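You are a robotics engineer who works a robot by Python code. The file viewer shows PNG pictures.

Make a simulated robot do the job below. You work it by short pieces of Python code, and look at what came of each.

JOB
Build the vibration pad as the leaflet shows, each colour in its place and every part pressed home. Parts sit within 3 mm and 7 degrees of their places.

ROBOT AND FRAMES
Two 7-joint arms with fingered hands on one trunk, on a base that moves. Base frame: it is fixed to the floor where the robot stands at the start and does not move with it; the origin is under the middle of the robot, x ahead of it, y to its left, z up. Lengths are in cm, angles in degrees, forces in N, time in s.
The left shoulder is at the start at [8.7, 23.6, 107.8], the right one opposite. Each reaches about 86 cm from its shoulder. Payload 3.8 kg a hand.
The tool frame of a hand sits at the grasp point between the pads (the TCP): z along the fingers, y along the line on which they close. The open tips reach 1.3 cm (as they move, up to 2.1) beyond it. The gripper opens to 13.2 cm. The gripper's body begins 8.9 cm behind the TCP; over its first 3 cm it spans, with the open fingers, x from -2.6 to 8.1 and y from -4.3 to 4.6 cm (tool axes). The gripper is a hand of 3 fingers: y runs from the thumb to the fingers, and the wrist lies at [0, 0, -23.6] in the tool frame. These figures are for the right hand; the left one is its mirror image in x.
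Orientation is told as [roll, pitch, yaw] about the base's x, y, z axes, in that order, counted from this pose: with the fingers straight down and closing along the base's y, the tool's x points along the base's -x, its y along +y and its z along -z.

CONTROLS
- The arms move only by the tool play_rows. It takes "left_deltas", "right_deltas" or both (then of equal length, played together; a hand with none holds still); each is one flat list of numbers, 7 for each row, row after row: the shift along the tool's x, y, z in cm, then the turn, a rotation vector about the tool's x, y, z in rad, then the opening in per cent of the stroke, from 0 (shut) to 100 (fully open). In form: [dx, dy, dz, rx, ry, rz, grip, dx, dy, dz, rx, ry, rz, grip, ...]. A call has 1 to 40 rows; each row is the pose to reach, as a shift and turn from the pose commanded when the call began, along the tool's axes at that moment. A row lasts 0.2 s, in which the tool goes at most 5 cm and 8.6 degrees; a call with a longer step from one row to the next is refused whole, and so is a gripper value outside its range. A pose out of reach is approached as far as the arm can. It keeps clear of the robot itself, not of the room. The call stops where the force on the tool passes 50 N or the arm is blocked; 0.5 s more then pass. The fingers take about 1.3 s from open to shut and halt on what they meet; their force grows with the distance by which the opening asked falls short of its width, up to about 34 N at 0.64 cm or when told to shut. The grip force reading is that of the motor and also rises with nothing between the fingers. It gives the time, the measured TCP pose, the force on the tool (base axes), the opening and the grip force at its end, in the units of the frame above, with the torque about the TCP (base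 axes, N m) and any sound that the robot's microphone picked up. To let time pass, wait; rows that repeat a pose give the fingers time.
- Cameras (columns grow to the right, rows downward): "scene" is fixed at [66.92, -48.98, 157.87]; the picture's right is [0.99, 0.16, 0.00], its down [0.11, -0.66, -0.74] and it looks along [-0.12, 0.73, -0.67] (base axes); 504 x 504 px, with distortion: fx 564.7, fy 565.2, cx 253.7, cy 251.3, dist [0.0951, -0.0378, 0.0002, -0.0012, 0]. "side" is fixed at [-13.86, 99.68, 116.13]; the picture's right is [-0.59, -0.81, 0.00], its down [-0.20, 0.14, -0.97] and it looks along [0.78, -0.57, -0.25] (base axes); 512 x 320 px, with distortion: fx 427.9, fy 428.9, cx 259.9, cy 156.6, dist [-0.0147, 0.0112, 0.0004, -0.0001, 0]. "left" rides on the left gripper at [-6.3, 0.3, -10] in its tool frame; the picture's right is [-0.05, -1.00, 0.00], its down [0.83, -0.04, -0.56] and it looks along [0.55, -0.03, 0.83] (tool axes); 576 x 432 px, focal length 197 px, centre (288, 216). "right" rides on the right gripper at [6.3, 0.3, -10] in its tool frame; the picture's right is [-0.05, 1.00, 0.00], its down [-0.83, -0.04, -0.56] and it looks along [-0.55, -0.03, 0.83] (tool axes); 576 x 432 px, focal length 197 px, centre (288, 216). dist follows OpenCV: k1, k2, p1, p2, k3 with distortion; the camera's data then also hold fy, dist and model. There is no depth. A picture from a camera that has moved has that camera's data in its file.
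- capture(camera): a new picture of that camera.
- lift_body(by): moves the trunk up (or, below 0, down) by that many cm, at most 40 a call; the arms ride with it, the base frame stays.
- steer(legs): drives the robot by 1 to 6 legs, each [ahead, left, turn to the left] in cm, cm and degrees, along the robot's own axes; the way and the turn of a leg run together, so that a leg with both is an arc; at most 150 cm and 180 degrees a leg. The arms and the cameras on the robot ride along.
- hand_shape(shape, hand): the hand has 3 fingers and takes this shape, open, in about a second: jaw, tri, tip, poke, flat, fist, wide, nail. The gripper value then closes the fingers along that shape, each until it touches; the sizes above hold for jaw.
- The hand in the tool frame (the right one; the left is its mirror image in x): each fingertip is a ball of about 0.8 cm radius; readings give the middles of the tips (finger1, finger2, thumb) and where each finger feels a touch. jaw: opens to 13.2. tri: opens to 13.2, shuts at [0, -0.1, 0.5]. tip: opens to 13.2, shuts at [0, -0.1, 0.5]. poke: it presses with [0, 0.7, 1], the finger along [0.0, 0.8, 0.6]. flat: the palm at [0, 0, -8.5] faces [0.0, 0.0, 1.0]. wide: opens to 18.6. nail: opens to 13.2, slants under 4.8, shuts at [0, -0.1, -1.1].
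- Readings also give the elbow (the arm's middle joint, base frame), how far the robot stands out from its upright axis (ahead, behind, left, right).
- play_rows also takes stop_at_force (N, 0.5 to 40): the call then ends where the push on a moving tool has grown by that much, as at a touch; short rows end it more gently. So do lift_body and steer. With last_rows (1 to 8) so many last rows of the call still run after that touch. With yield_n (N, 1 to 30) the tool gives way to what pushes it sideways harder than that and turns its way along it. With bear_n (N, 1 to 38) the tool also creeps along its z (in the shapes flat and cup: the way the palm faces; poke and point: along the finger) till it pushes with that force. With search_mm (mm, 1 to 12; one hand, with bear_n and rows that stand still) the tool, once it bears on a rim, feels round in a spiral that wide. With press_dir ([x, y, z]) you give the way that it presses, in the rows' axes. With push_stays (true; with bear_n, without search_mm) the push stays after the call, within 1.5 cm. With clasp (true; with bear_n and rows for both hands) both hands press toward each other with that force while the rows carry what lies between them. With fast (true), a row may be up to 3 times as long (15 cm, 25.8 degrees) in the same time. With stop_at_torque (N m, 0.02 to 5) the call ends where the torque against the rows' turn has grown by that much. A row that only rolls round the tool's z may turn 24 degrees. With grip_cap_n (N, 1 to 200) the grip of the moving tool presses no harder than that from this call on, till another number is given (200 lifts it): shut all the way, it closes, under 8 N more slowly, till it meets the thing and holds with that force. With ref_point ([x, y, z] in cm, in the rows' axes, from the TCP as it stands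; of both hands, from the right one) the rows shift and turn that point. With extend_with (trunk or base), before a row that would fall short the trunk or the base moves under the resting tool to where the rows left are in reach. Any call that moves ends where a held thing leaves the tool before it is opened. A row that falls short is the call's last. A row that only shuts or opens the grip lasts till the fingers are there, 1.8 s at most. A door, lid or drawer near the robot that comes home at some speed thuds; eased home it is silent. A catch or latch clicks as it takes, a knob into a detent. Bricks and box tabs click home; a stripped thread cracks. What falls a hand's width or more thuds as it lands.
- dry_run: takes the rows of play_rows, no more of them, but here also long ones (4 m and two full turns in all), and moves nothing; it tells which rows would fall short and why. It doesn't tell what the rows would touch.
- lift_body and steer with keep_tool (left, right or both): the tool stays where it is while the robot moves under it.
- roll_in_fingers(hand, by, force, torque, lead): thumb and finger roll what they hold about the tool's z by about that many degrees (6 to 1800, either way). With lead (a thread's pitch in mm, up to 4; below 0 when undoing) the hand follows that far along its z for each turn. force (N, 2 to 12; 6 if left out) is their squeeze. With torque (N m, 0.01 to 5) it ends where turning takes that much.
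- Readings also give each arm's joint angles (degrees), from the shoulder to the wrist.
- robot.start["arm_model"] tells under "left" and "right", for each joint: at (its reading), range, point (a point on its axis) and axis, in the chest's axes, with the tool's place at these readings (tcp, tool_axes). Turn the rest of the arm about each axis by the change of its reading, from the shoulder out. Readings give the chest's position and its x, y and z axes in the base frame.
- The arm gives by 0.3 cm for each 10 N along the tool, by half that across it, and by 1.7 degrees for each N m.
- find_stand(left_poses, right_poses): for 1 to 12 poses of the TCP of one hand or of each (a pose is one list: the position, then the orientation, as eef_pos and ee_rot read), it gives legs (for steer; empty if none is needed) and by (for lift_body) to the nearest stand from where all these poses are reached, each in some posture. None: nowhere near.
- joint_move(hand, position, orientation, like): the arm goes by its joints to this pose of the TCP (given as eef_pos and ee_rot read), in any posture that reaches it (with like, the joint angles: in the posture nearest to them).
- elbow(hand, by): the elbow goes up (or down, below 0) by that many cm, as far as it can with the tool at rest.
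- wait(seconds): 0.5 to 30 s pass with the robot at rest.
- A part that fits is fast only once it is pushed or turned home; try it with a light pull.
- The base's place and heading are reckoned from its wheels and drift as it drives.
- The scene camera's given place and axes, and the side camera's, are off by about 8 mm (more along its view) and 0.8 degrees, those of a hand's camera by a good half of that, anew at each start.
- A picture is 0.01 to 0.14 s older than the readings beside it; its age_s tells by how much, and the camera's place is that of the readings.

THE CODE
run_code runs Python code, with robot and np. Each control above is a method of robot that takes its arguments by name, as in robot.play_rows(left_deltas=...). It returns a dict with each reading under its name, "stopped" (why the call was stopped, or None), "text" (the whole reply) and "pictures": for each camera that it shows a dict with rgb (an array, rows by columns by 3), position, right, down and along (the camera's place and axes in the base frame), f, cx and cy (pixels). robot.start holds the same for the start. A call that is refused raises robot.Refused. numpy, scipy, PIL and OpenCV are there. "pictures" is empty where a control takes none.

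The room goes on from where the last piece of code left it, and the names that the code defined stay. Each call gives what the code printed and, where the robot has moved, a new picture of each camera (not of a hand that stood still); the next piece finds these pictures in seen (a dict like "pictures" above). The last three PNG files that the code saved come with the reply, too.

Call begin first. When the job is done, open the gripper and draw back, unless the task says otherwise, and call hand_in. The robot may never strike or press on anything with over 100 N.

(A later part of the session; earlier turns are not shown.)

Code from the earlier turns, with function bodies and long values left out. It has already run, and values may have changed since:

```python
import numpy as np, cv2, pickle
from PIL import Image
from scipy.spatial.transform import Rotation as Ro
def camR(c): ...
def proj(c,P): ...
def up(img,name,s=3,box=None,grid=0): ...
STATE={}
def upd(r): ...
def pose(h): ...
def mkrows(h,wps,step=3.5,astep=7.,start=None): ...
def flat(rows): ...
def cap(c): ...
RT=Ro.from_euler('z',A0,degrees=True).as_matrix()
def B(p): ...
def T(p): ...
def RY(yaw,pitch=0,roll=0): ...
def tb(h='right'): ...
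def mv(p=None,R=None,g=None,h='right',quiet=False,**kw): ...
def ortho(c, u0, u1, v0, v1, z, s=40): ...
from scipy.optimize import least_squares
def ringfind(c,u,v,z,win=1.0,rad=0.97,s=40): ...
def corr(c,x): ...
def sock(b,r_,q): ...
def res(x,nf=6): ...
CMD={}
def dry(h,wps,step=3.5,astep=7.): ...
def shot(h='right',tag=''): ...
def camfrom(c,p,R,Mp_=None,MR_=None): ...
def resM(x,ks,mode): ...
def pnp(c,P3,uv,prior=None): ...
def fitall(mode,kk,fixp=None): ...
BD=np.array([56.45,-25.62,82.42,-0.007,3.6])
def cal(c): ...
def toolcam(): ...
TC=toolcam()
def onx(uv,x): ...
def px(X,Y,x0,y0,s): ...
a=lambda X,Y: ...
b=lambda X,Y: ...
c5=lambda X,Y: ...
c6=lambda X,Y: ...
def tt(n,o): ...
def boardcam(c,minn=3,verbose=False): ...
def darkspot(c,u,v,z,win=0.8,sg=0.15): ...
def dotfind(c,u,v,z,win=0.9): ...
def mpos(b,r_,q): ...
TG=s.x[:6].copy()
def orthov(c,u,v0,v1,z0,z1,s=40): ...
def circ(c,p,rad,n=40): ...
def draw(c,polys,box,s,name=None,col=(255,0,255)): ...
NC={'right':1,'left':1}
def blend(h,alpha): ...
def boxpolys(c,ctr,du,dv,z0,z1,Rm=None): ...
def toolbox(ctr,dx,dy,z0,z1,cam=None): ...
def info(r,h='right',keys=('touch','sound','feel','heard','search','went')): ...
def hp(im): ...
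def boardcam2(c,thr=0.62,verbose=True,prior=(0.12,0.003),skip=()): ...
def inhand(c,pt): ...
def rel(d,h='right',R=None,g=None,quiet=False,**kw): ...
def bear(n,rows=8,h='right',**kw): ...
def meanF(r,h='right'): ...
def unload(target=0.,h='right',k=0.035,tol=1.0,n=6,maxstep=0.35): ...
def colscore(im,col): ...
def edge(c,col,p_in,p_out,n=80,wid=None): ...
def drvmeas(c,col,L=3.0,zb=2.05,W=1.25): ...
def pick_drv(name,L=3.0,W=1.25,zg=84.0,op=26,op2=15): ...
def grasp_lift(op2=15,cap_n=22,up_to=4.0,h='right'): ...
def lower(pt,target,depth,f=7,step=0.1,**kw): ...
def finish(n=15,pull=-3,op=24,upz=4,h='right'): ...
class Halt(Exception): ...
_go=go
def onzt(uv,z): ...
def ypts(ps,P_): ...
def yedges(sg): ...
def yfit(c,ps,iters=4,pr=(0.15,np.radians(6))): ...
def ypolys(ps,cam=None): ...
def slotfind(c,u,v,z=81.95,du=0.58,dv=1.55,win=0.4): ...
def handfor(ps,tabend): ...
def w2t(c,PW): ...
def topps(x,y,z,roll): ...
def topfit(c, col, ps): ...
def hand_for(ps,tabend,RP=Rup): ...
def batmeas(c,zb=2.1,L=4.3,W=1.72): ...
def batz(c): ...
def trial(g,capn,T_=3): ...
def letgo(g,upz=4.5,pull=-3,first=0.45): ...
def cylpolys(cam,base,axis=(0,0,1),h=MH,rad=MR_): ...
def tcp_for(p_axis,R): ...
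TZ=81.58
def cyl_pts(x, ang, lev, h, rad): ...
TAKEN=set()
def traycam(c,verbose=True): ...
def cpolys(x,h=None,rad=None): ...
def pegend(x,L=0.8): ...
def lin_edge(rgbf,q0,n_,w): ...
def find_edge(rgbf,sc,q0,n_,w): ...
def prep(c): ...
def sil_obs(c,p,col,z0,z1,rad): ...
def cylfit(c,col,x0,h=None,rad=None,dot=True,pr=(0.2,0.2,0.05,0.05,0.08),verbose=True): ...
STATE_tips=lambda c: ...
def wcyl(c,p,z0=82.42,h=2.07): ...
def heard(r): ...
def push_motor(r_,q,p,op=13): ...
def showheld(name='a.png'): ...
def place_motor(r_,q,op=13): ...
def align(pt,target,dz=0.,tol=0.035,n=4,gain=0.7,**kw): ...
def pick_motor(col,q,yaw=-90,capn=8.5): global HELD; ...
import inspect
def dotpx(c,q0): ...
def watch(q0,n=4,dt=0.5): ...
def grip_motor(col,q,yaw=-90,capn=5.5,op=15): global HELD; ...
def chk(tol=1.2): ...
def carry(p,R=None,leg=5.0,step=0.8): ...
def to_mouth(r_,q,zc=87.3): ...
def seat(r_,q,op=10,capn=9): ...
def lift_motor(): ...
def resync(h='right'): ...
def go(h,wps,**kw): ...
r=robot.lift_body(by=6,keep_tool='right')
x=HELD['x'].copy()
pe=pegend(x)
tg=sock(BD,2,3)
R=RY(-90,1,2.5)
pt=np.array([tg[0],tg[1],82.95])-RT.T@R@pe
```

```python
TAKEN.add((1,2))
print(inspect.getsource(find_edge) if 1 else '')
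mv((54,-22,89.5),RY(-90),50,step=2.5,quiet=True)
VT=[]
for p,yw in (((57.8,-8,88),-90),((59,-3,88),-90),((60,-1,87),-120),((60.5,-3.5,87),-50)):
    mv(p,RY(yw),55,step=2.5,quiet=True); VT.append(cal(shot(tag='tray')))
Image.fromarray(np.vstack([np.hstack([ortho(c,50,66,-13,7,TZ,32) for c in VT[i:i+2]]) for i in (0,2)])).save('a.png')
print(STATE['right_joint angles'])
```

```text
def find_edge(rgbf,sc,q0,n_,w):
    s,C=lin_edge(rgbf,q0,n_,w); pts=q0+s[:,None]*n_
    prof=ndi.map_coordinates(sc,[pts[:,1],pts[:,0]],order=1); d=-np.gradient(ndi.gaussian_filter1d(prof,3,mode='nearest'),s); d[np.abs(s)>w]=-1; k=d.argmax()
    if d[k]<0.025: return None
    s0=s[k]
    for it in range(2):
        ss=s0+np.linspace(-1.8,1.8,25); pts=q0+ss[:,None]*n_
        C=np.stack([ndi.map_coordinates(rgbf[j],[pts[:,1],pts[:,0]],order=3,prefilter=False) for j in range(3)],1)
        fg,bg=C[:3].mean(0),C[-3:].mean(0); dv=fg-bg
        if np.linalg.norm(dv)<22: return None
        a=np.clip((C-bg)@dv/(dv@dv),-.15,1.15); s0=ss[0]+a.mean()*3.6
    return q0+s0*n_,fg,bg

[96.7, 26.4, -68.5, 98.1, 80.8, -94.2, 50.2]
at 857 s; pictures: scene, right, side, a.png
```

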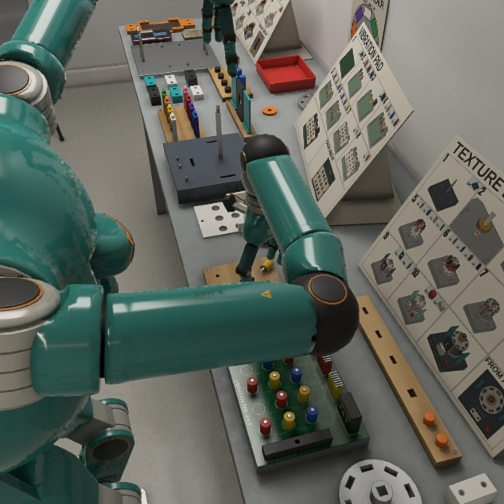

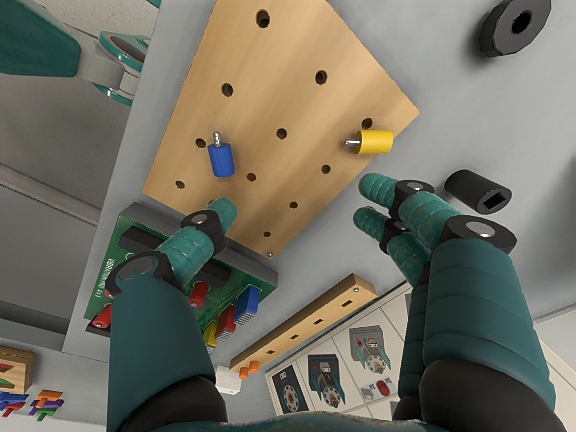

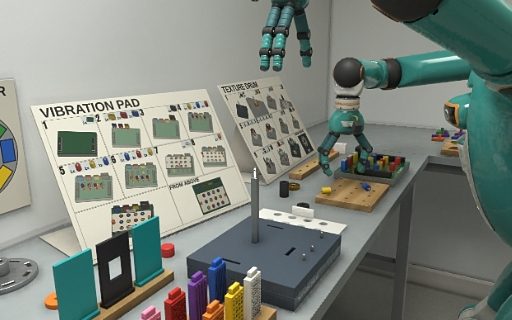

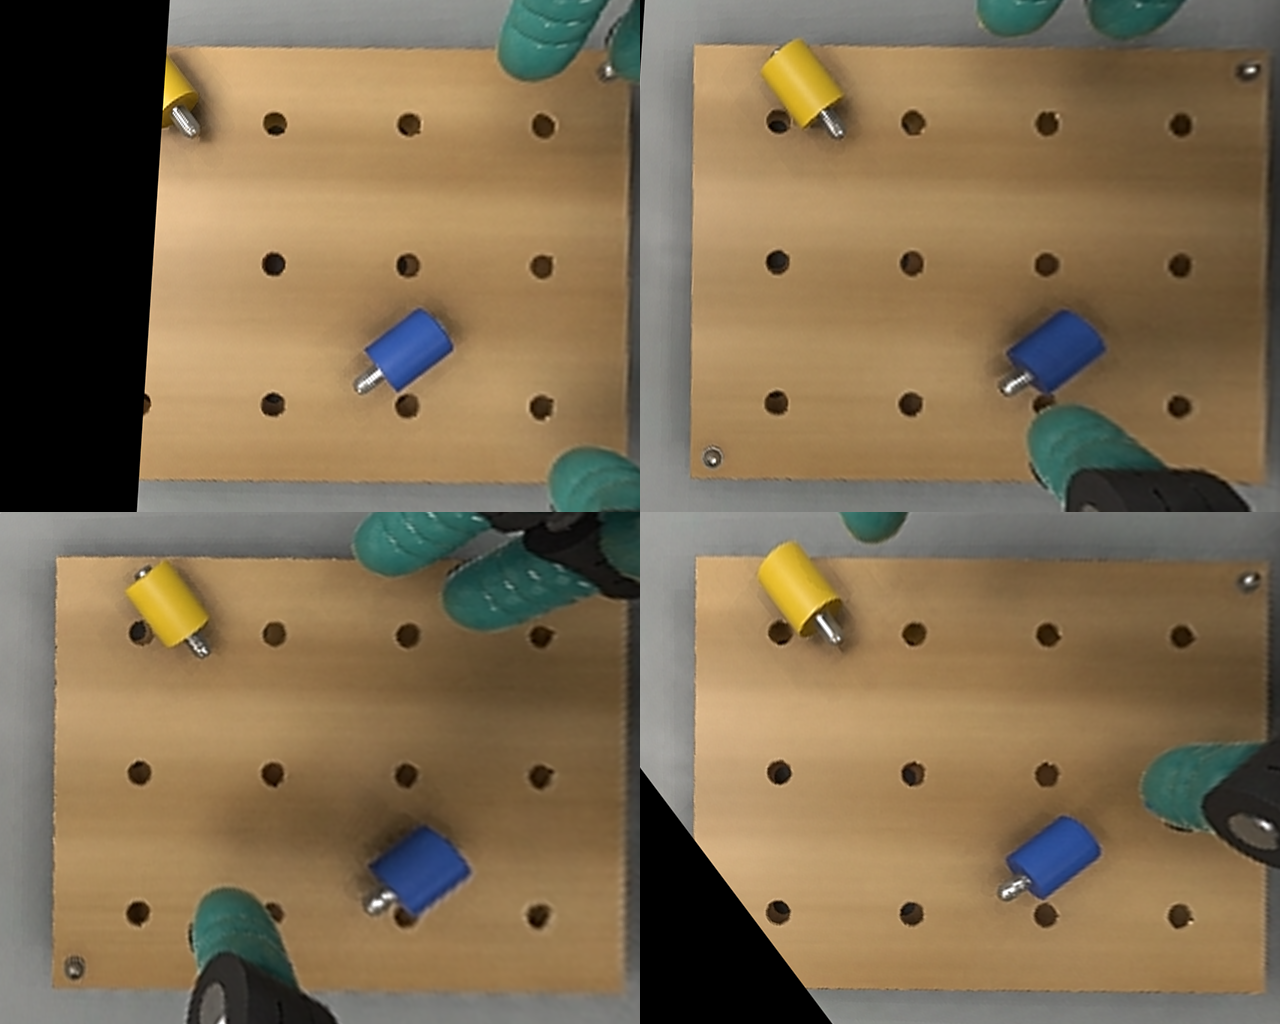

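```python
def holefind(c,u,v,z=None,rad=0.36,win=0.4):
    z=TZ if z is None else z; s=40; W=win+0.62
    im=ortho(c,u-W,u+W,v-W,v+W,z,s).astype(np.float32)
    if (im.sum(2)==0).mean()>0.01: return None
    g=np.log(im[...,0]+25); n=int(0.6*s); yy,xx=np.mgrid[-n:n+1,-n:n+1]; t=(1/(1+np.exp(-(np.hypot(xx,yy)/s-rad)/.035))).astype(np.float32)
    m=cv2.matchTemplate(g,t,cv2.TM_CCOEFF_NORMED); j,i=np.unravel_index(m.argmax(),m.shape)
    if j in (0,m.shape[0]-1) or i in (0,m.shape[1]-1): return None
    dy=(m[j-1,i]-m[j+1,i])/(2*(m[j-1,i]-2*m[j,i]+m[j+1,i])); dx=(m[j,i-1]-m[j,i+1])/(2*(m[j,i-1]-2*m[j,i]+m[j,i+1]))
    p=np.array([u+W-(j+dy+n)/s,v+W-(i+dx+n)/s,z]); return p,proj(c,B(p))[0],m.max()
HG=np.array(TG,float); HG[2]=TZ
obs=[]
for k,c in enumerate(VT):
    for r_ in range(3):
        for q in range(4):
            p=mpos(HG,r_,q); d=holefind(c,p[0],p[1])
            if d and d[2]>0.88: obs.append((k,r_,q,d[0],d[1]))
def f(x): return np.concatenate([(proj(VT[k],B(mpos(x[:6],r_,q)+x[6+3*k:9+3*k]))[0]-uv)/.3 for k,r_,q,p,uv in obs]+[x[6:]/0.05])
s=least_squares(f,np.r_[HG,np.zeros(12)],loss='soft_l1'); print(len(obs),s.x[:6],s.x[6:].reshape(-1,3),np.std(s.fun[:-12])*.3,np.degrees(s.x[3]))
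HG=s.x[:6].copy()
def holecam(c,verbose=True,thr=0.86,prior=(0.12,0.004),skip=()):
    c0=cal(c) if 'tp' not in c else c; P3=[];uv=[]
    for r_ in range(3):
        for q in range(4):
            if (r_,q) in skip: continue
            p=mpos(HG,r_,q); d=holefind(c0,p[0],p[1],z=HG[2])
            if d and d[2]>thr: P3.append(B(p)); uv.append(d[1])
    if len(P3)<2: print('few holes'); return c0
    cc,e=pnp(c0,np.array(P3),np.array(uv),prior=prior)
    Rt=camR(cc).T@camR(TC); cc['tR']=Rt; cc['tp']=cc['position']-Rt@TC['position']
    if verbose: print('   holes',len(P3),'rms',round(e,2),'tcp',T(cc['tp']),'vis-read',T(cc['tp']-c0['tp']))
    return cc
# general cylinder: centre m and unit axis a (toward the top end), in the frame of the camera dict given
def gcyl(m,a,ang,lev,rad,h=2.07):
    b1=np.cross(a,[0.13,0.2,1.]) if abs(a[2])<0.8 else np.cross(a,[1,0.1,0.]); b1/=np.linalg.norm(b1); b2=np.cross(a,b1)
    return m+np.outer(lev*h,a)+rad*(np.outer(np.cos(ang),b1)+np.outer(np.sin(ang),b2))
def gpolys(cam,m,a):
    A=np.linspace(0,2*np.pi,40)
    return [proj(cam,gcyl(m,a,A,l+0*A,r_)) for l,r_ in((-.5,.78),(.5,.78),(.5+.17/2.07,.23),(-.5-.7/2.07,.25))]+[proj(cam,np.array([m-a*1.035,m-a*1.95]))]
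def gedges(c,cam,col,m,a,w,occl=None):
    if 'pf' not in c: c['pf']=prep(c)
    sc=colscore(c['rgb'],col); A=np.linspace(0,2*np.pi,48,endpoint=False); ang=np.r_[A,A]; lev=np.r_[-.5+0*A,.5+0*A]
    P=gcyl(m,a,ang,lev,.78); q=proj(cam,P); hull=cv2.convexHull(q.astype(np.float32),returnPoints=False)[:,0]; cen=q.mean(0); rows=[]
    for a_,b_ in zip(hull,np.roll(hull,-1)):
        t=q[b_]-q[a_]; L_=np.linalg.norm(t); n_=np.array([t[1],-t[0]])/L_; n_*=np.sign(n_@(q[a_]-cen))
        for f_ in np.linspace(0,1,max(1,int(L_/1.5))+2)[1:-1]:
            q0=q[a_]+f_*t; lv=(1-f_)*lev[a_]+f_*lev[b_]; Pp=(1-f_)*P[a_]+f_*P[b_]
            if occl is not None and occl(Pp): continue
            ax2=proj(cam,np.array([m-a*1.0,m-a*1.9])); dd=ax2[1]-ax2[0]; tt=np.clip((q0-ax2[0])@dd/(dd@dd),0,1)
            if np.linalg.norm(q0-ax2[0]-tt*dd)<0.32*cam['f']/((m-cam['position'])@cam['along'])+1: continue
            e=find_edge(c['pf'],sc,q0,n_,w)
            if e: rows.append((np.angle((1-f_)*np.exp(1j*ang[a_])+f_*np.exp(1j*ang[b_])),lv,e[0],n_))
    return [np.array([r_[i] for r_ in rows]) for i in range(4)]
def lyfit(cams,col,u,v,az,z=None,freez=False):
    x=np.array([u,v,np.radians(az),HG[2]+.78 if z is None else z]); z0=x[3]
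    MA=lambda x:(B([x[0],x[1],x[3]]),B([np.cos(x[2]),np.sin(x[2]),0]))
    for w in (4,3,2,1.6):
        E=[gedges(c,c,col,*MA(x),w) for c in cams]
        f=lambda x:np.concatenate([((proj(c,gcyl(*MA(x),e[0],e[1],.78))-e[2])*e[3]).sum(1)/.6 for c,e in zip(cams,E) if len(e[0])]+[[(x[3]-z0)/(0.3 if freez else .005)]])
        s=least_squares(f,x,loss='soft_l1'); x=s.x
    print(f'   {col} lying at',x[[0,1,3]],'az',round(np.degrees(x[2]),1),'n',len(s.fun),'rms',round(np.std(s.fun)*.6,2)); return x,MA(x)
VH=[holecam(c) for c in VT]
LY,MAY=lyfit(VH[1:],'yellow',63.3,2.0,36,freez=True); LB,MAB=lyfit(VH,'blue',55.27,-5.53,-53,freez=True)
ims=[]
for c in VH[1:]:
    row=[]
    for ma in (MAY,MAB):
        q=proj(c,ma[0])[0]; row.append(draw(c,gpolys(c,*ma),(int(q[0])-40,int(q[1])-35,int(q[0])+40,int(q[1])+35),6))
    ims.append(np.vstack(row))
Image.fromarray(np.hstack(ims)).save('a.png')
```

```text
39 [57.76 -3.63 81.5  -0.01  4.41  4.21] [[-0.03 -0.01  0.01]
 [-0.01  0.04  0.04]
 [-0.01 -0.02 -0.02]
 [ 0.05 -0.   -0.02]] 0.10649522967284529 -0.5255072513398842
   holes 9 rms 0.1 tcp [57.75 -7.97 87.97] vis-read [ 0.02  0.   -0.02]
   holes 11 rms 0.08 tcp [59.08 -2.96 88.02] vis-read [-0.   -0.05 -0.04]
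   holes 10 rms 0.11 tcp [60.07 -0.99 86.94] vis-read [0.01 0.03 0.02]
   holes 10 rms 0.13 tcp [60.5  -3.59 86.96] vis-read [-0.05 -0.    0.02]
   yellow lying at [63.16  1.98 82.29] az 36.5 n 249 rms 0.52
   blue lying at [55.23 -5.54 82.31] az -52.8 n 291 rms 0.2
at 857 s; pictures: a.png
```

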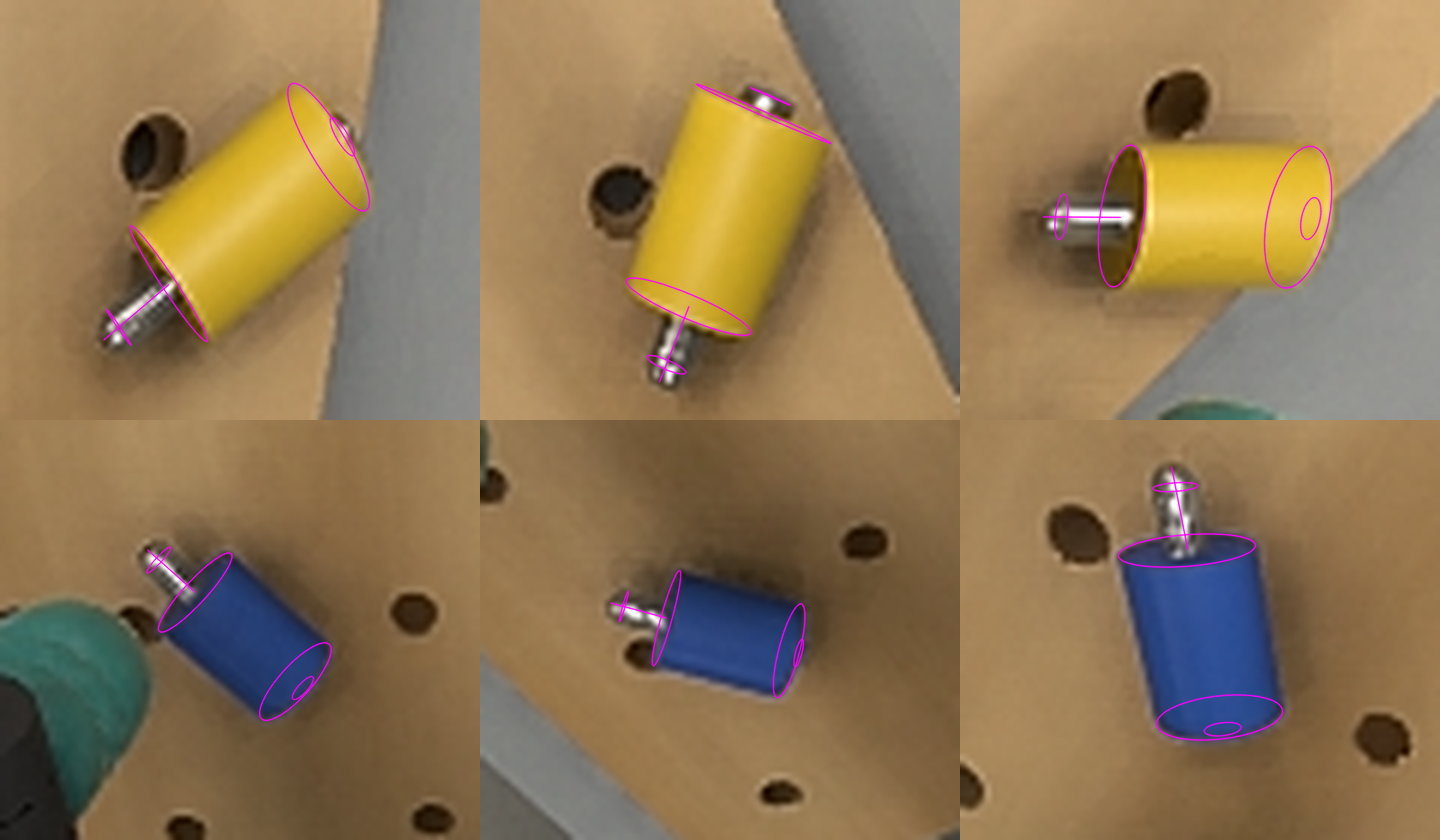

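```python
EP=np.array([0.914,0.406,0]); LP=np.array([0.406,-0.914,0]); MP=np.array([-0.6,0,0.45])
def Rtilt(psi,rho):
    R0=RY(psi); ax=np.cross(R0@EP,[0,0,1.]); ax/=np.linalg.norm(ax)
    return Ro.from_rotvec(ax*np.radians(rho)).as_matrix()@R0
print(RT.T@Rtilt(-90,74)@EP, RT.T@Rtilt(-90,74)[:,2])
for hole in ((1,0),(0,0),(1,1)):
  for psi in (-66,-80,-95,-110):
    hp_=mpos(HG,*hole)+[0,0,2.7]; wps=[]
    for rho in (0,40,76):
        R=Rtilt(psi,rho); wps.append((B(hp_)-R@MP,R,0))
    wps.append((B(hp_-[0,0,1.3])-R@MP,R,0))
    r=robot.dry_run(right_deltas=flat(mkrows('right',wps,4,8,start=CMD['right']))); print(hole,psi,r['text'].split('\n')[0][:330])
```

```text
[0.11 0.25 0.96] [ 0.39  0.88 -0.28]
(1, 0) -66 every row is in reach
(1, 0) -80 every row is in reach
(1, 0) -95 every row is in reach
(1, 0) -110 every row is in reach
(0, 0) -66 every row is in reach
(0, 0) -80 every row is in reach
(0, 0) -95 every row is in reach
(0, 0) -110 every row is in reach
(1, 1) -66 every row is in reach
(1, 1) -80 every row is in reach
(1, 1) -95 every row is in reach
(1, 1) -110 every row is in reach
at 857 s; pictures: scene, side
```

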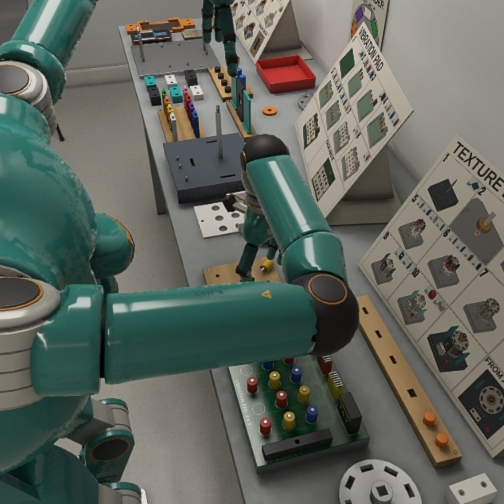

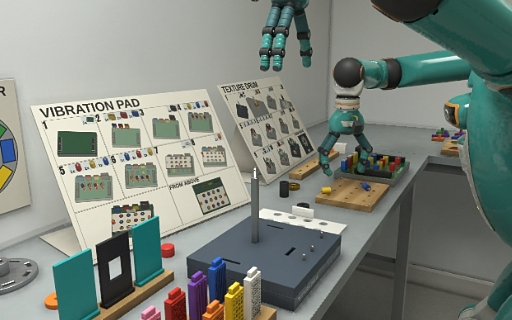

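```python
def pinch_pose(L,d=0.40,z=None):
    a=np.array([np.cos(L[2]),np.sin(L[2]),0]); psi=np.degrees(L[2])-156+0.5; R=RY(psi)
    p=np.array([L[0],L[1],0])+d*a-RT.T@R@np.array([-0.6,-0.05,0]); p[2]=z; return p,R,psi
p,R,psi=pinch_pose(LB,z=87); print(p,psi)
mv(p,RY(30),30,step=2.5,quiet=True); mv(p,RY(100),quiet=True); mv(p,R,15); print(STATE['right_joint angles'])
p[2]=84.8; mv(p,step=1)
c=holecam(shot(tag='ly')); L2,ma=lyfit([c],'blue',*LB[:2],np.degrees(LB[2]),z=82.3)
q=proj(c,ma[0])[0]; draw(c,gpolys(c,*ma),(int(q[0])-70,int(q[1])-55,int(q[0])+70,int(q[1])+65),6,'a.png');
```

```text
[55.97 -6.19 87.  ] -208.27698270263778
t=864.5 right uvz=[55.93 -6.31 87.02] rpy=[  0.2   0.3 151.7] F=[-0.62 -0.15 -0.4 ] Tq=[ 0.01 -0.02 -0.04] open=1.89 gf=0.0 stop=None
[101.0, 32.5, -75.5, 111.1, 85.0, -88.4, -141.8]
t=865.5 right uvz=[56.08 -6.29 84.86] rpy=[  0.3   0.3 151.6] F=[-0.27  0.13  0.  ] Tq=[ 0.01 -0.    0.02] open=1.89 gf=0.1 stop=None
   holes 6 rms 0.13 tcp [56.04 -6.23 84.81] vis-read [-0.01  0.03 -0.03]
   blue lying at [55.18 -5.52 82.3 ] az -51.5 n 72 rms 0.33
at 865 s; pictures: scene, right, side, a.png
```

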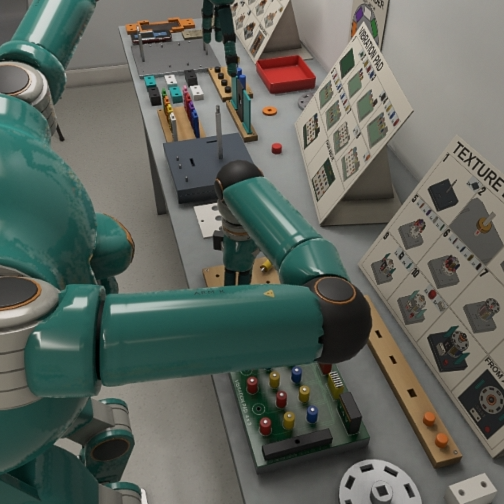

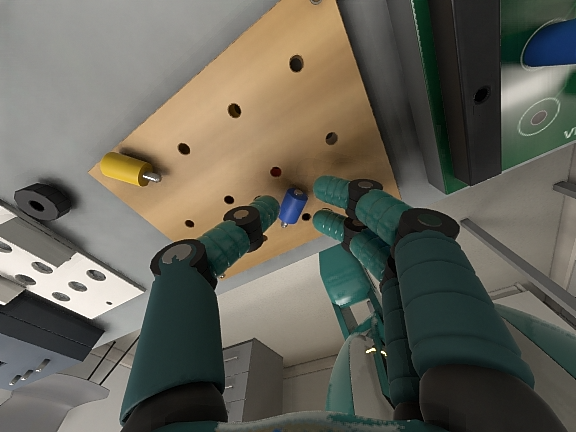

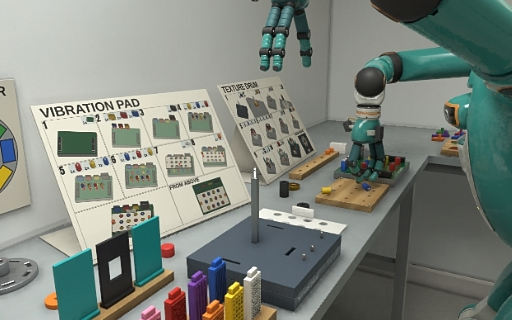

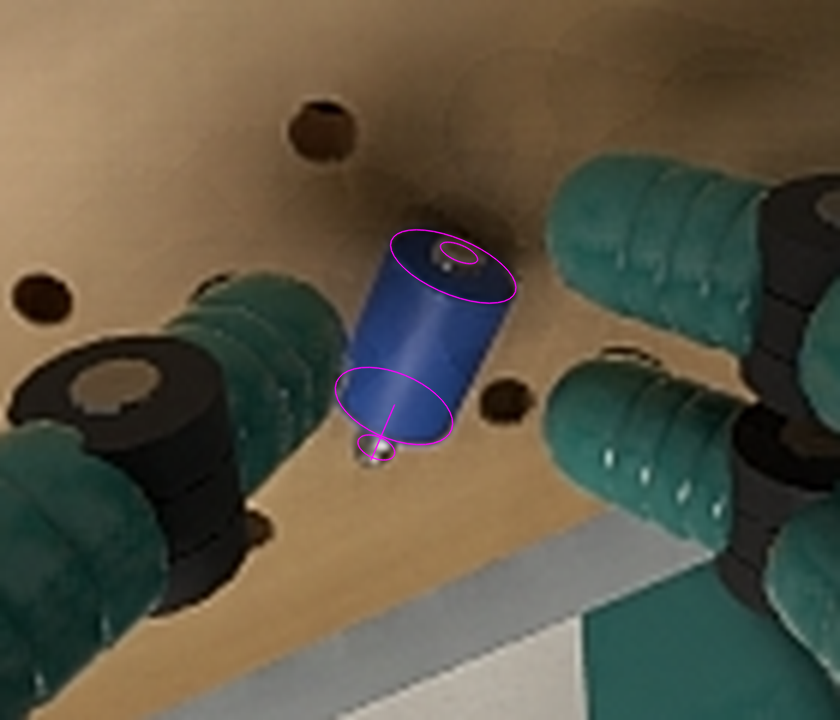

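```python
def intool(c,ma): return c['tR'].T@(ma[0]-c['tp']), c['tR'].T@ma[1]
def pinch_err(c,ma,d=0.40):
    m,a=intool(c,ma); e=m+d*a-np.array([-0.6,-0.05,0]); print('   pinch point off',e[:2],'along e,l',round(e@EP,2),round(e@LP,2),'axis z in tool',round(m[2],2),'skew',round(np.degrees(np.arctan2(a[1],a[0])),1)); return np.array([e[0],e[1],0])
r=rel((0,0,-1.3),step=0.4,stop_at_force=2); assert not r['stopped']
c=holecam(shot(tag='ly')); pinch_err(c,MAB)
r=rel((0,0,-1.0),step=0.06,stop_at_force=2)
r=robot.wait(seconds=0.5); upd(r); print(meanF(r),STATE['right_fingertips'],STATE.get('right_touch'),[l for l in r['text'].split('\n') if 'touch' in l])
c=holecam(shot(tag='ly')); L2,ma=lyfit([c],'blue',*LB[:2],np.degrees(LB[2]),z=82.3); e=pinch_err(c,ma)
q=proj(c,ma[0])[0]; draw(c,gpolys(c,*ma),(int(q[0])-70,int(q[1])-55,int(q[0])+70,int(q[1])+65),6,'a.png');
```

```text
t=866.7 right uvz=[56.05 -6.11 83.41] rpy=[  0.2   0.3 151.6] F=[ 0.77 -0.25 -0.1 ] Tq=[ 0.04 -0.03  0.03] open=1.89 gf=0.0 stop=None
   holes 5 rms 0.17 tcp [56.04 -6.22 83.5 ] vis-read [-0.01 -0.05  0.1 ]
   pinch point off [-0.08 -0.  ] along e,l -0.07 -0.03 axis z in tool 1.18 skew 24.4
t=869.1 right uvz=[55.88 -6.15 83.11] rpy=[  0.2   0.3 151.6] F=[ 0.28 -0.57  0.2 ] Tq=[-0.03  0.    0.03] open=1.88 gf=0.0 stop=stopped in row 10 (right hand): the force on the tool changed by as much as was asked; the commanded pose now lies on the row's line, as far along as the tool got
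[-0.09  0.67  0.02] [[1.23, 1.79, 0.55], [-1.19, 1.76, 0.4], [0.03, -1.87, 0.39]] [[0.73, 0.8, 0.52], [-0.66, 0.73, 0.49], [0.03, -0.55, 0.44]] []
   holes 4 rms 0.15 tcp [56.06 -6.15 83.1 ] vis-read [ 0.11 -0.01  0.03]
   blue lying at [55.18 -5.5  82.3 ] az -52.6 n 74 rms 0.17
   pinch point off [-0.13  0.05] along e,l -0.1 -0.1 axis z in tool 0.79 skew 24.3
at 870 s; pictures: scene, right, side, a.png
```

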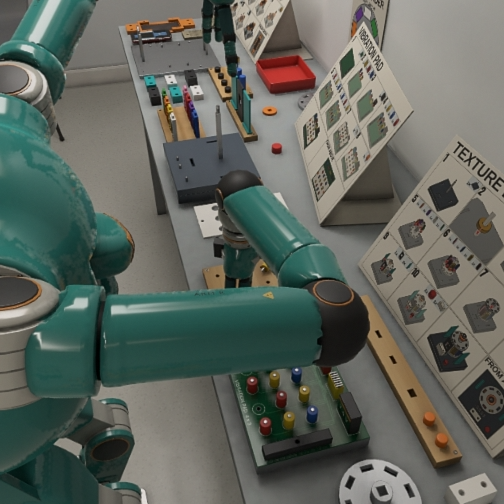

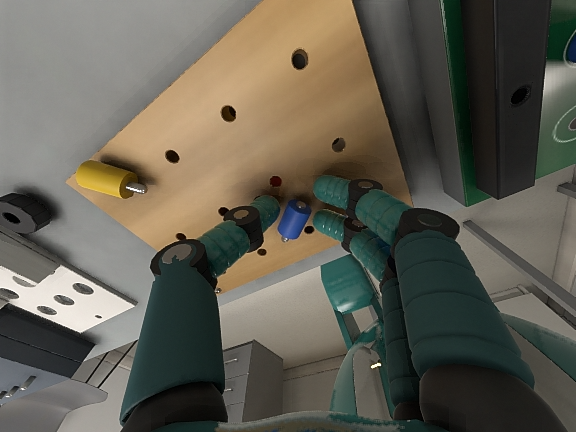

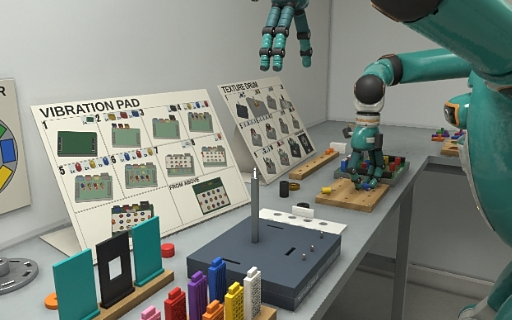

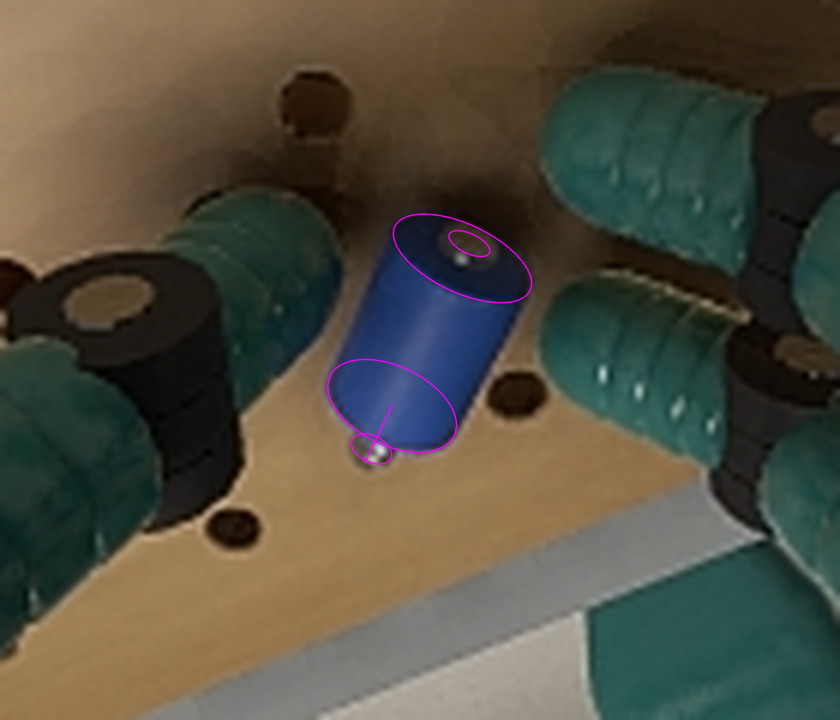

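```python
def occl_tips(c):
    tips=np.array(c['tips']); segs=[(tips[0],tips[0]+[0,1.85,-1.68]),(tips[1],tips[1]+[0,1.85,-1.68]),(tips[2],tips[2]+[0,-1.5,-1.85])]
    pts=np.concatenate([np.linspace(a,b,6) for a,b in segs]); o=TC['position']
    def oc(P):
        d=P-o; L=np.linalg.norm(d); d/=L; t=np.clip((pts-o)@d,0,L+.1); return (np.linalg.norm(pts-o-np.outer(t,d),axis=1)<0.92).any()
    return oc
def heldfit(c,col,m,a,pr=(.25,.25,.25,.15,.15),verbose=True,dot=True):
    m0=np.array(m,float); a0=np.array(a,float)/np.linalg.norm(a); b1=np.cross([0,0,1.],a0); b1/=np.linalg.norm(b1); b2=np.cross(a0,b1); oc=occl_tips(c)
    def MA(x): a=a0+x[3]*b1+x[4]*b2; return m0+x[:3],a/np.linalg.norm(a)
    x=np.zeros(5)
    for w in (4,3,2,1.6):
        e=gedges(c,TC,col,*MA(x),w,oc)
        f=lambda x:np.r_[((proj(TC,gcyl(*MA(x),e[0],e[1],.78))-e[2])*e[3]).sum(1)/.6,x/np.array(pr)]
        s=least_squares(f,x,loss='soft_l1'); x=s.x
    m,a=MA(x); sd=np.sqrt(np.diag(np.linalg.inv(s.jac.T@s.jac)))
    if verbose: print(f'   held n={len(e[0])} rms={np.std(s.fun[:-5])*.6:.2f} m={m} skew={np.degrees(np.arctan2(a[1],a[0])):.1f} elev={np.degrees(np.arcsin(a[2])):.1f} sd={sd[:3]} {np.degrees(sd[3:])}')
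    return m,a
def heldim(c,m=None,a=None,s=5):
    box=(255,175,345,265); return up(c,None,s,box) if m is None else draw(c,gpolys(TC,m,a),box,s)
rel(RT.T@CMD['right'][1]@(0.8*e),hold=1,quiet=True)
r=rel((0,0,-0.1),hold=3); print(meanF(r))
c0=holecam(shot(tag='ly')); L2,ma=lyfit([c0],'blue',*LB[:2],np.degrees(LB[2]),z=82.3); pinch_err(c0,ma); m,a=intool(c0,ma)
r=rel((0,0,0),g=3,grip_cap_n=4,hold=5); print(meanF(r),STATE['right_fingertips'],[l for l in r['text'].split('\n') if 'touch' in l])
c1=cal(shot(tag='ly')); m1,a1=heldfit(c1,'blue',m,a)
Image.fromarray(np.hstack([heldim(c0,m,a),heldim(c1),heldim(c1,m1,a1)])).save('a.png')
```

```text
t=871.1 right uvz=[55.88 -6.07 82.98] rpy=[  0.2   0.3 151.6] F=[-0.53 -0.19  2.2 ] Tq=[-0.01  0.02  0.  ] open=1.91 gf=0.1 stop=None
[-0.25  0.3   2.46]
   holes 4 rms 0.14 tcp [55.93 -6.22 83.08] vis-read [ 0.08 -0.08  0.09]
   blue lying at [55.17 -5.5  82.3 ] az -52.2 n 75 rms 0.22
   pinch point off [-0.05 -0.07] along e,l -0.07 0.04 axis z in tool 0.77 skew 23.8
t=872.5 right uvz=[55.86 -6.09 82.98] rpy=[  0.3   0.2 151.6] F=[-0.33 -0.95  2.5 ] Tq=[-0.07  0.04  0.03] open=0.82 gf=4.3 stop=None
[-0.06 -0.25  2.82] [[1.21, 0.74, 0.35], [-1.18, 1.37, 0.54], [-0.01, -1.32, 0.34]] ['right_touch: [-, [-0.94, 1.04, 0.96], [-0.26, -0.72, 0.56]]']
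   held n=29 rms=0.20 m=[-0.93 -0.09  0.64] skew=27.1 elev=1.5 sd=[0.09 0.02 0.12] [1.79 5.05]
at 873 s; pictures: scene, right, side, a.png
```

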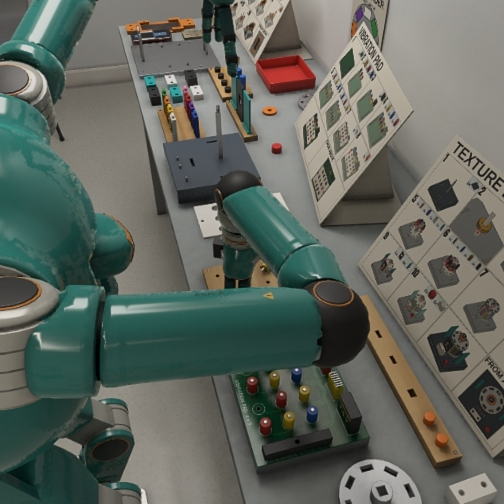

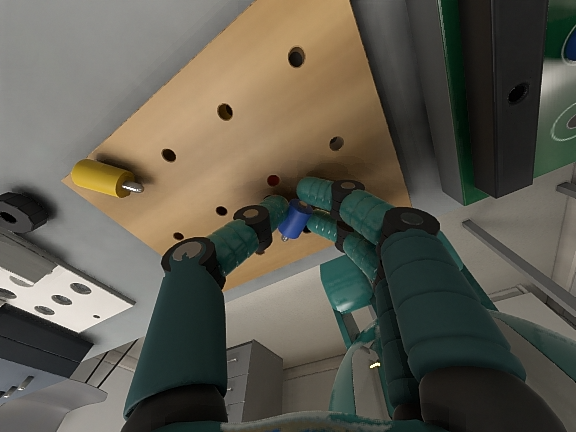

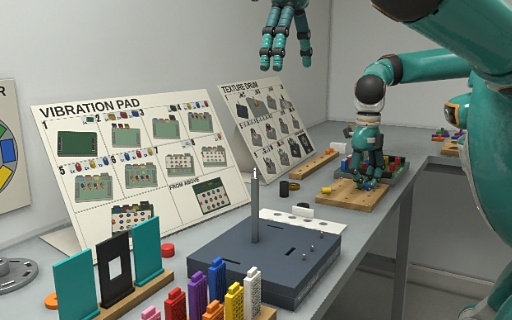

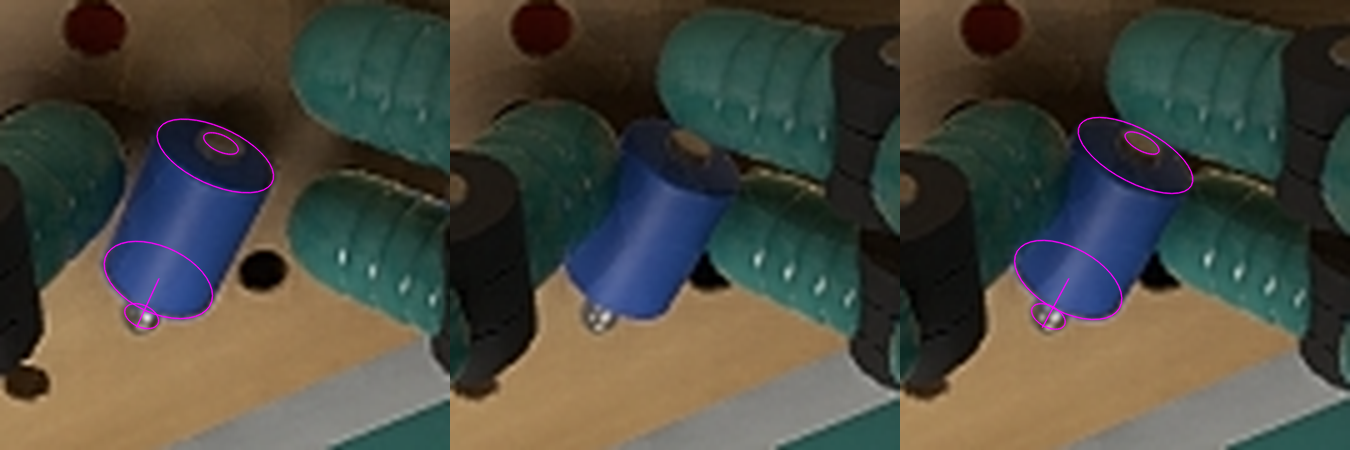

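```python
def bluecen(c,col='blue'):
    sc=colscore(c['rgb'],col)[185:260,265:335]; w=np.clip((sc-0.5*sc.max()*0.6)/(0.2*sc.max()),0,1); yy,xx=np.mgrid[185:260,265:335]
    return np.array([(w*xx).sum()/w.sum(),(w*yy).sum()/w.sum(),w.sum()])
def touch(r): return [l for l in r['text'].split('\n') if 'right_touch' in l]
r=rel((0,0,0.45),step=0.15,hold=1); print(touch(r)); P_=[]
for i in range(5):
    if i: r=robot.wait(seconds=1.0); upd(r)
    c=cal(shot(tag='ly')); P_.append(c); print(bluecen(c),STATE['right_opening'],STATE['right_finger_force'],touch(r))
m2,a2=heldfit(P_[-1],'blue',m,a)
Image.fromarray(np.hstack([heldim(P_[0]),heldim(P_[-1]),heldim(P_[-1],m2,a2)])).save('a.png')
```

```text
t=873.7 right uvz=[55.88 -6.1  83.53] rpy=[  0.2   0.3 151.6] F=[ 0.69 -0.65  0.2 ] Tq=[-0.02  0.01 -0.02] open=0.81 gf=4.1 stop=None
['right_touch: [-, [-0.94, 0.84, 0.5], [-0.33, -0.68, 0.46]]']
[293.78 221.18 667.38] 0.81 4.1 ['right_touch: [-, [-0.94, 0.84, 0.5], [-0.33, -0.68, 0.46]]']
[293.75 221.08 686.38] 0.81 4.6 ['right_touch: [-, [-0.9, 0.75, 0.65], [-0.24, -0.73, 0.52]]']
[293.78 221.2  665.75] 0.81 4.8 ['right_touch: [-, [-0.91, 0.78, 0.64], [-0.29, -0.7, 0.5]]']
[292.9  220.71 717.2 ] 0.74 4.2 ['right_touch: [-, [-0.89, 0.73, 0.65], [-0.28, -0.75, 0.67]]']
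[292.93 220.79 705.73] 0.74 3.3 ['right_touch: [-, [-0.93, 0.77, 0.58], [-0.26, -0.72, 0.63]]']
   held n=28 rms=0.35 m=[-0.93 -0.14  0.67] skew=25.3 elev=-1.7 sd=[0.09 0.01 0.14] [1.63 5.13]
at 878 s; pictures: scene, right, side, a.png
```

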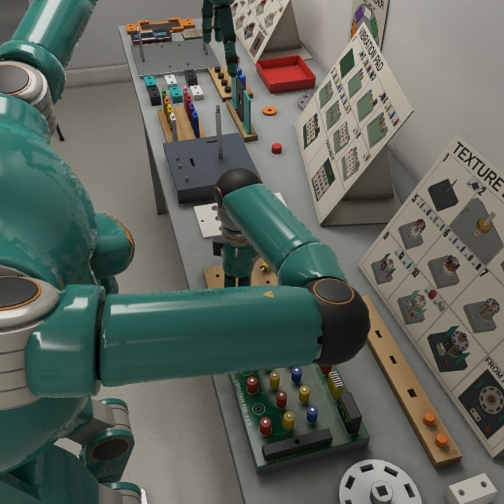

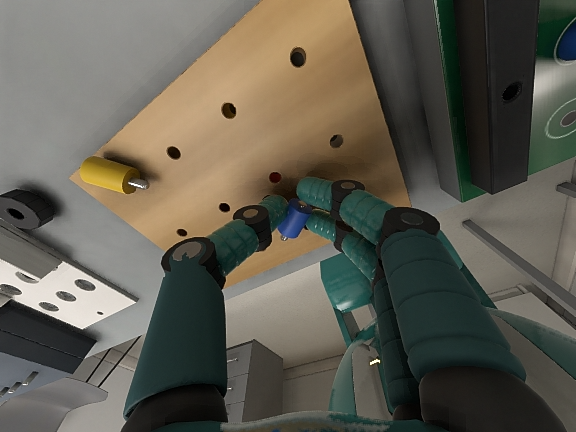

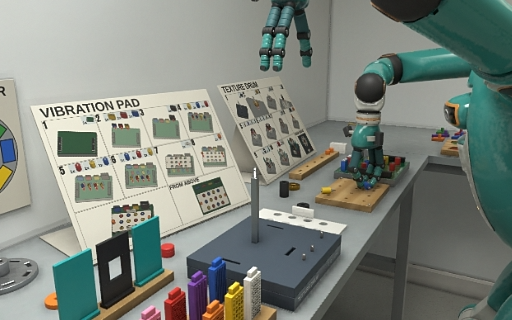

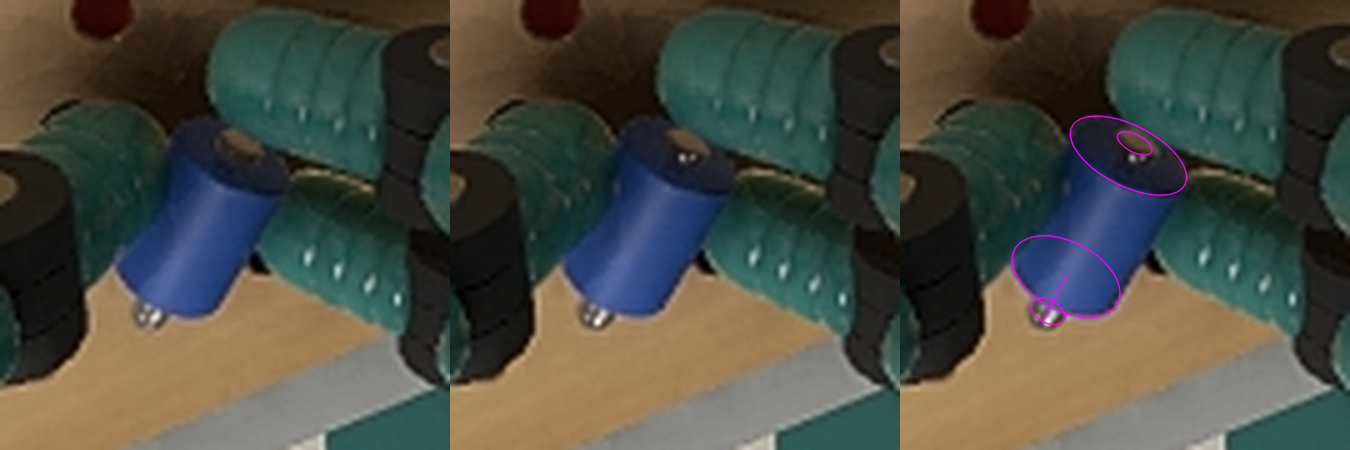

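```python
PIN=dict(col='blue',m=m2,a=a2,pics=[P_[-1]])
def pchk(v=True):
    c=cal(shot(tag='ly')); m,a=heldfit(c,PIN['col'],PIN['m'],PIN['a'],verbose=v); c['ma']=(m,a); PIN['pics'].append(c); PIN['last']=(m,a); return c
def showpin(n=4,name='a.png'): Image.fromarray(np.hstack([heldim(c,*c.get('ma',(None,None)),s=4) for c in PIN['pics'][-n:]])).save(name)
def mvM(P,R,**kw): return mv(np.array(P)-RT.T@R@MP,R,**kw)
def curM(): return T(CMD['right'][0]+CMD['right'][1]@MP)
try:
    rel((0,0,0.2),quiet=True); M0=curM(); M1=mpos(HG,1,0); M1[2]=M0[2]; M1[1]-=1.5
    for i,ps in enumerate(np.linspace(151.6,-100,6)[1:]):
        r=mvM(M0+(M1-M0)*(i+1)/5,RY(ps),astep=5,quiet=True); print(touch(r),STATE['right_opening'],STATE['right_finger_force']); pchk()
finally: showpin()
```

```text
['right_touch: [-, [-0.89, 0.76, 0.62], [-0.32, -0.73, 0.66]]'] 0.74 4.4
   held n=30 rms=0.21 m=[-0.93 -0.14  0.68] skew=25.2 elev=-2.6 sd=[0.08 0.01 0.12] [1.53 4.84]
['right_touch: [-, [-0.92, 0.81, 0.6], [-0.33, -0.6, 0.61]]'] 0.74 4.2
   held n=31 rms=0.26 m=[-0.91 -0.14  0.65] skew=25.9 elev=-3.1 sd=[0.08 0.01 0.11] [1.57 4.63]
['right_touch: [-, [-0.91, 0.77, 0.52], [-0.29, -0.72, 0.62]]'] 0.74 3.8
   held n=30 rms=0.23 m=[-0.92 -0.14  0.67] skew=26.1 elev=-2.5 sd=[0.08 0.01 0.12] [1.59 4.84]
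['right_touch: [-, [-0.9, 0.81, 0.59], [-0.3, -0.73, 0.58]]'] 0.74 3.9
   held n=30 rms=0.16 m=[-0.94 -0.14  0.67] skew=26.3 elev=-3.0 sd=[0.07 0.01 0.11] [1.55 4.68]
['right_touch: [-, [-0.92, 0.76, 0.54], [-0.35, -0.67, 0.67]]'] 0.74 4.3
   held n=29 rms=0.23 m=[-0.95 -0.13  0.66] skew=25.9 elev=-4.4 sd=[0.09 0.01 0.14] [1.53 4.74]
at 891 s; pictures: scene, right, side, a.png
```

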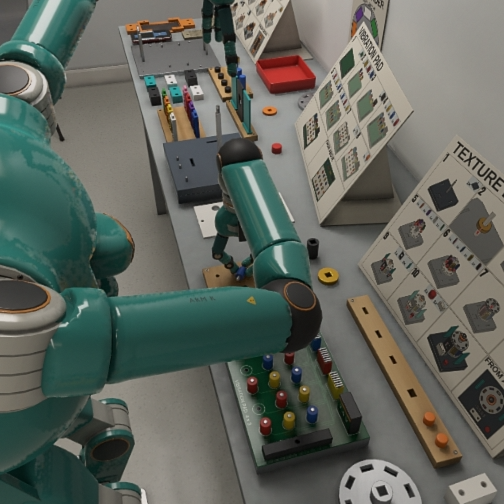

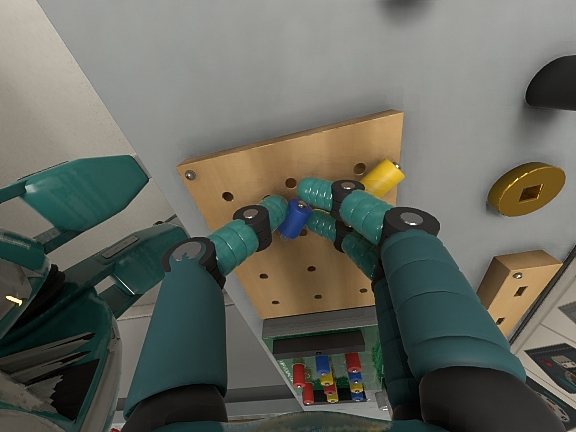

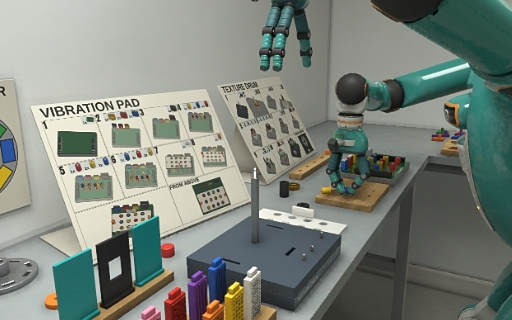

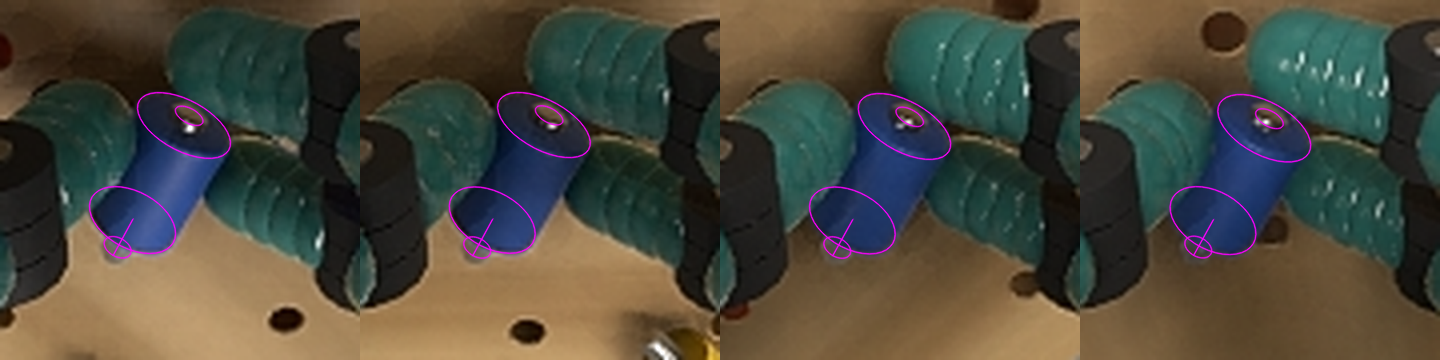

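```python
try:
    M2=mpos(HG,1,0); M2[2]=84.7; M2[:2]+=[0.2,0.3]
    mvM((curM()[0],curM()[1],84.4),RY(-100),step=0.5,quiet=True); M0=curM()
    for i,rho in enumerate((25,50,65)):
        r=mvM(M0+(M2-M0)*(i+1)/3,Rtilt(-100,rho),astep=2.5,step=0.5,stop_at_force=6); print(touch(r),STATE['right_opening'],STATE['right_finger_force'],T(STATE['right_elbow']),STATE['right_joint angles']); pchk()
        assert not r['stopped']
finally: showpin()
```

```text
t=894.6 right uvz=[57.73  2.03 85.16] rpy=[ 10.7  22.7 -98. ] F=[ 0.62  0.15 -1.1 ] Tq=[ 0.01 -0.    0.  ] open=0.74 gf=3.6 stop=None
['right_touch: [-, [-0.86, 0.86, 0.6], [-0.29, -0.69, 0.65]]'] 0.74 3.6 [ 55.17 -35.08 100.12] [80.5, 24.2, -63.3, 115.6, 50.8, -86.7, 109.4]
   held n=29 rms=0.21 m=[-1.   -0.15  0.76] skew=25.8 elev=-3.0 sd=[0.09 0.01 0.13] [1.62 4.86]
t=897.3 right uvz=[57.83  2.59 85.46] rpy=[ 26.3  44.6 -89.1] F=[-0.48 -0.55  0.  ] Tq=[0.   0.01 0.01] open=0.74 gf=3.6 stop=None
['right_touch: [-, [-0.85, 0.8, 0.66], [-0.38, -0.62, 0.55]]'] 0.74 3.6 [ 50.43 -41.39  94.46] [66.3, 31.9, -66.5, 127.9, 21.5, -68.6, 113.0]
   held n=29 rms=0.19 m=[-1.02 -0.15  0.79] skew=25.7 elev=-3.0 sd=[0.09 0.01 0.13] [1.61 4.93]
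t=898.9 right uvz=[57.61  2.92 85.31] rpy=[ 41.4  55.6 -77.4] F=[-0.25 -0.54  0.2 ] Tq=[0.   0.01 0.04] open=0.74 gf=3.8 stop=None
['right_touch: [-, [-0.86, 0.81, 0.61], [-0.39, -0.68, 0.65]]'] 0.74 3.8 [ 45.66 -44.36  90.68] [55.4, 33.8, -67.7, 128.0, 1.1, -53.5, 115.3]
   held n=28 rms=0.16 m=[-1.01 -0.15  0.78] skew=25.0 elev=-4.4 sd=[0.09 0.01 0.14] [1.65 4.96]
at 899 s; pictures: scene, right, side, a.png
```

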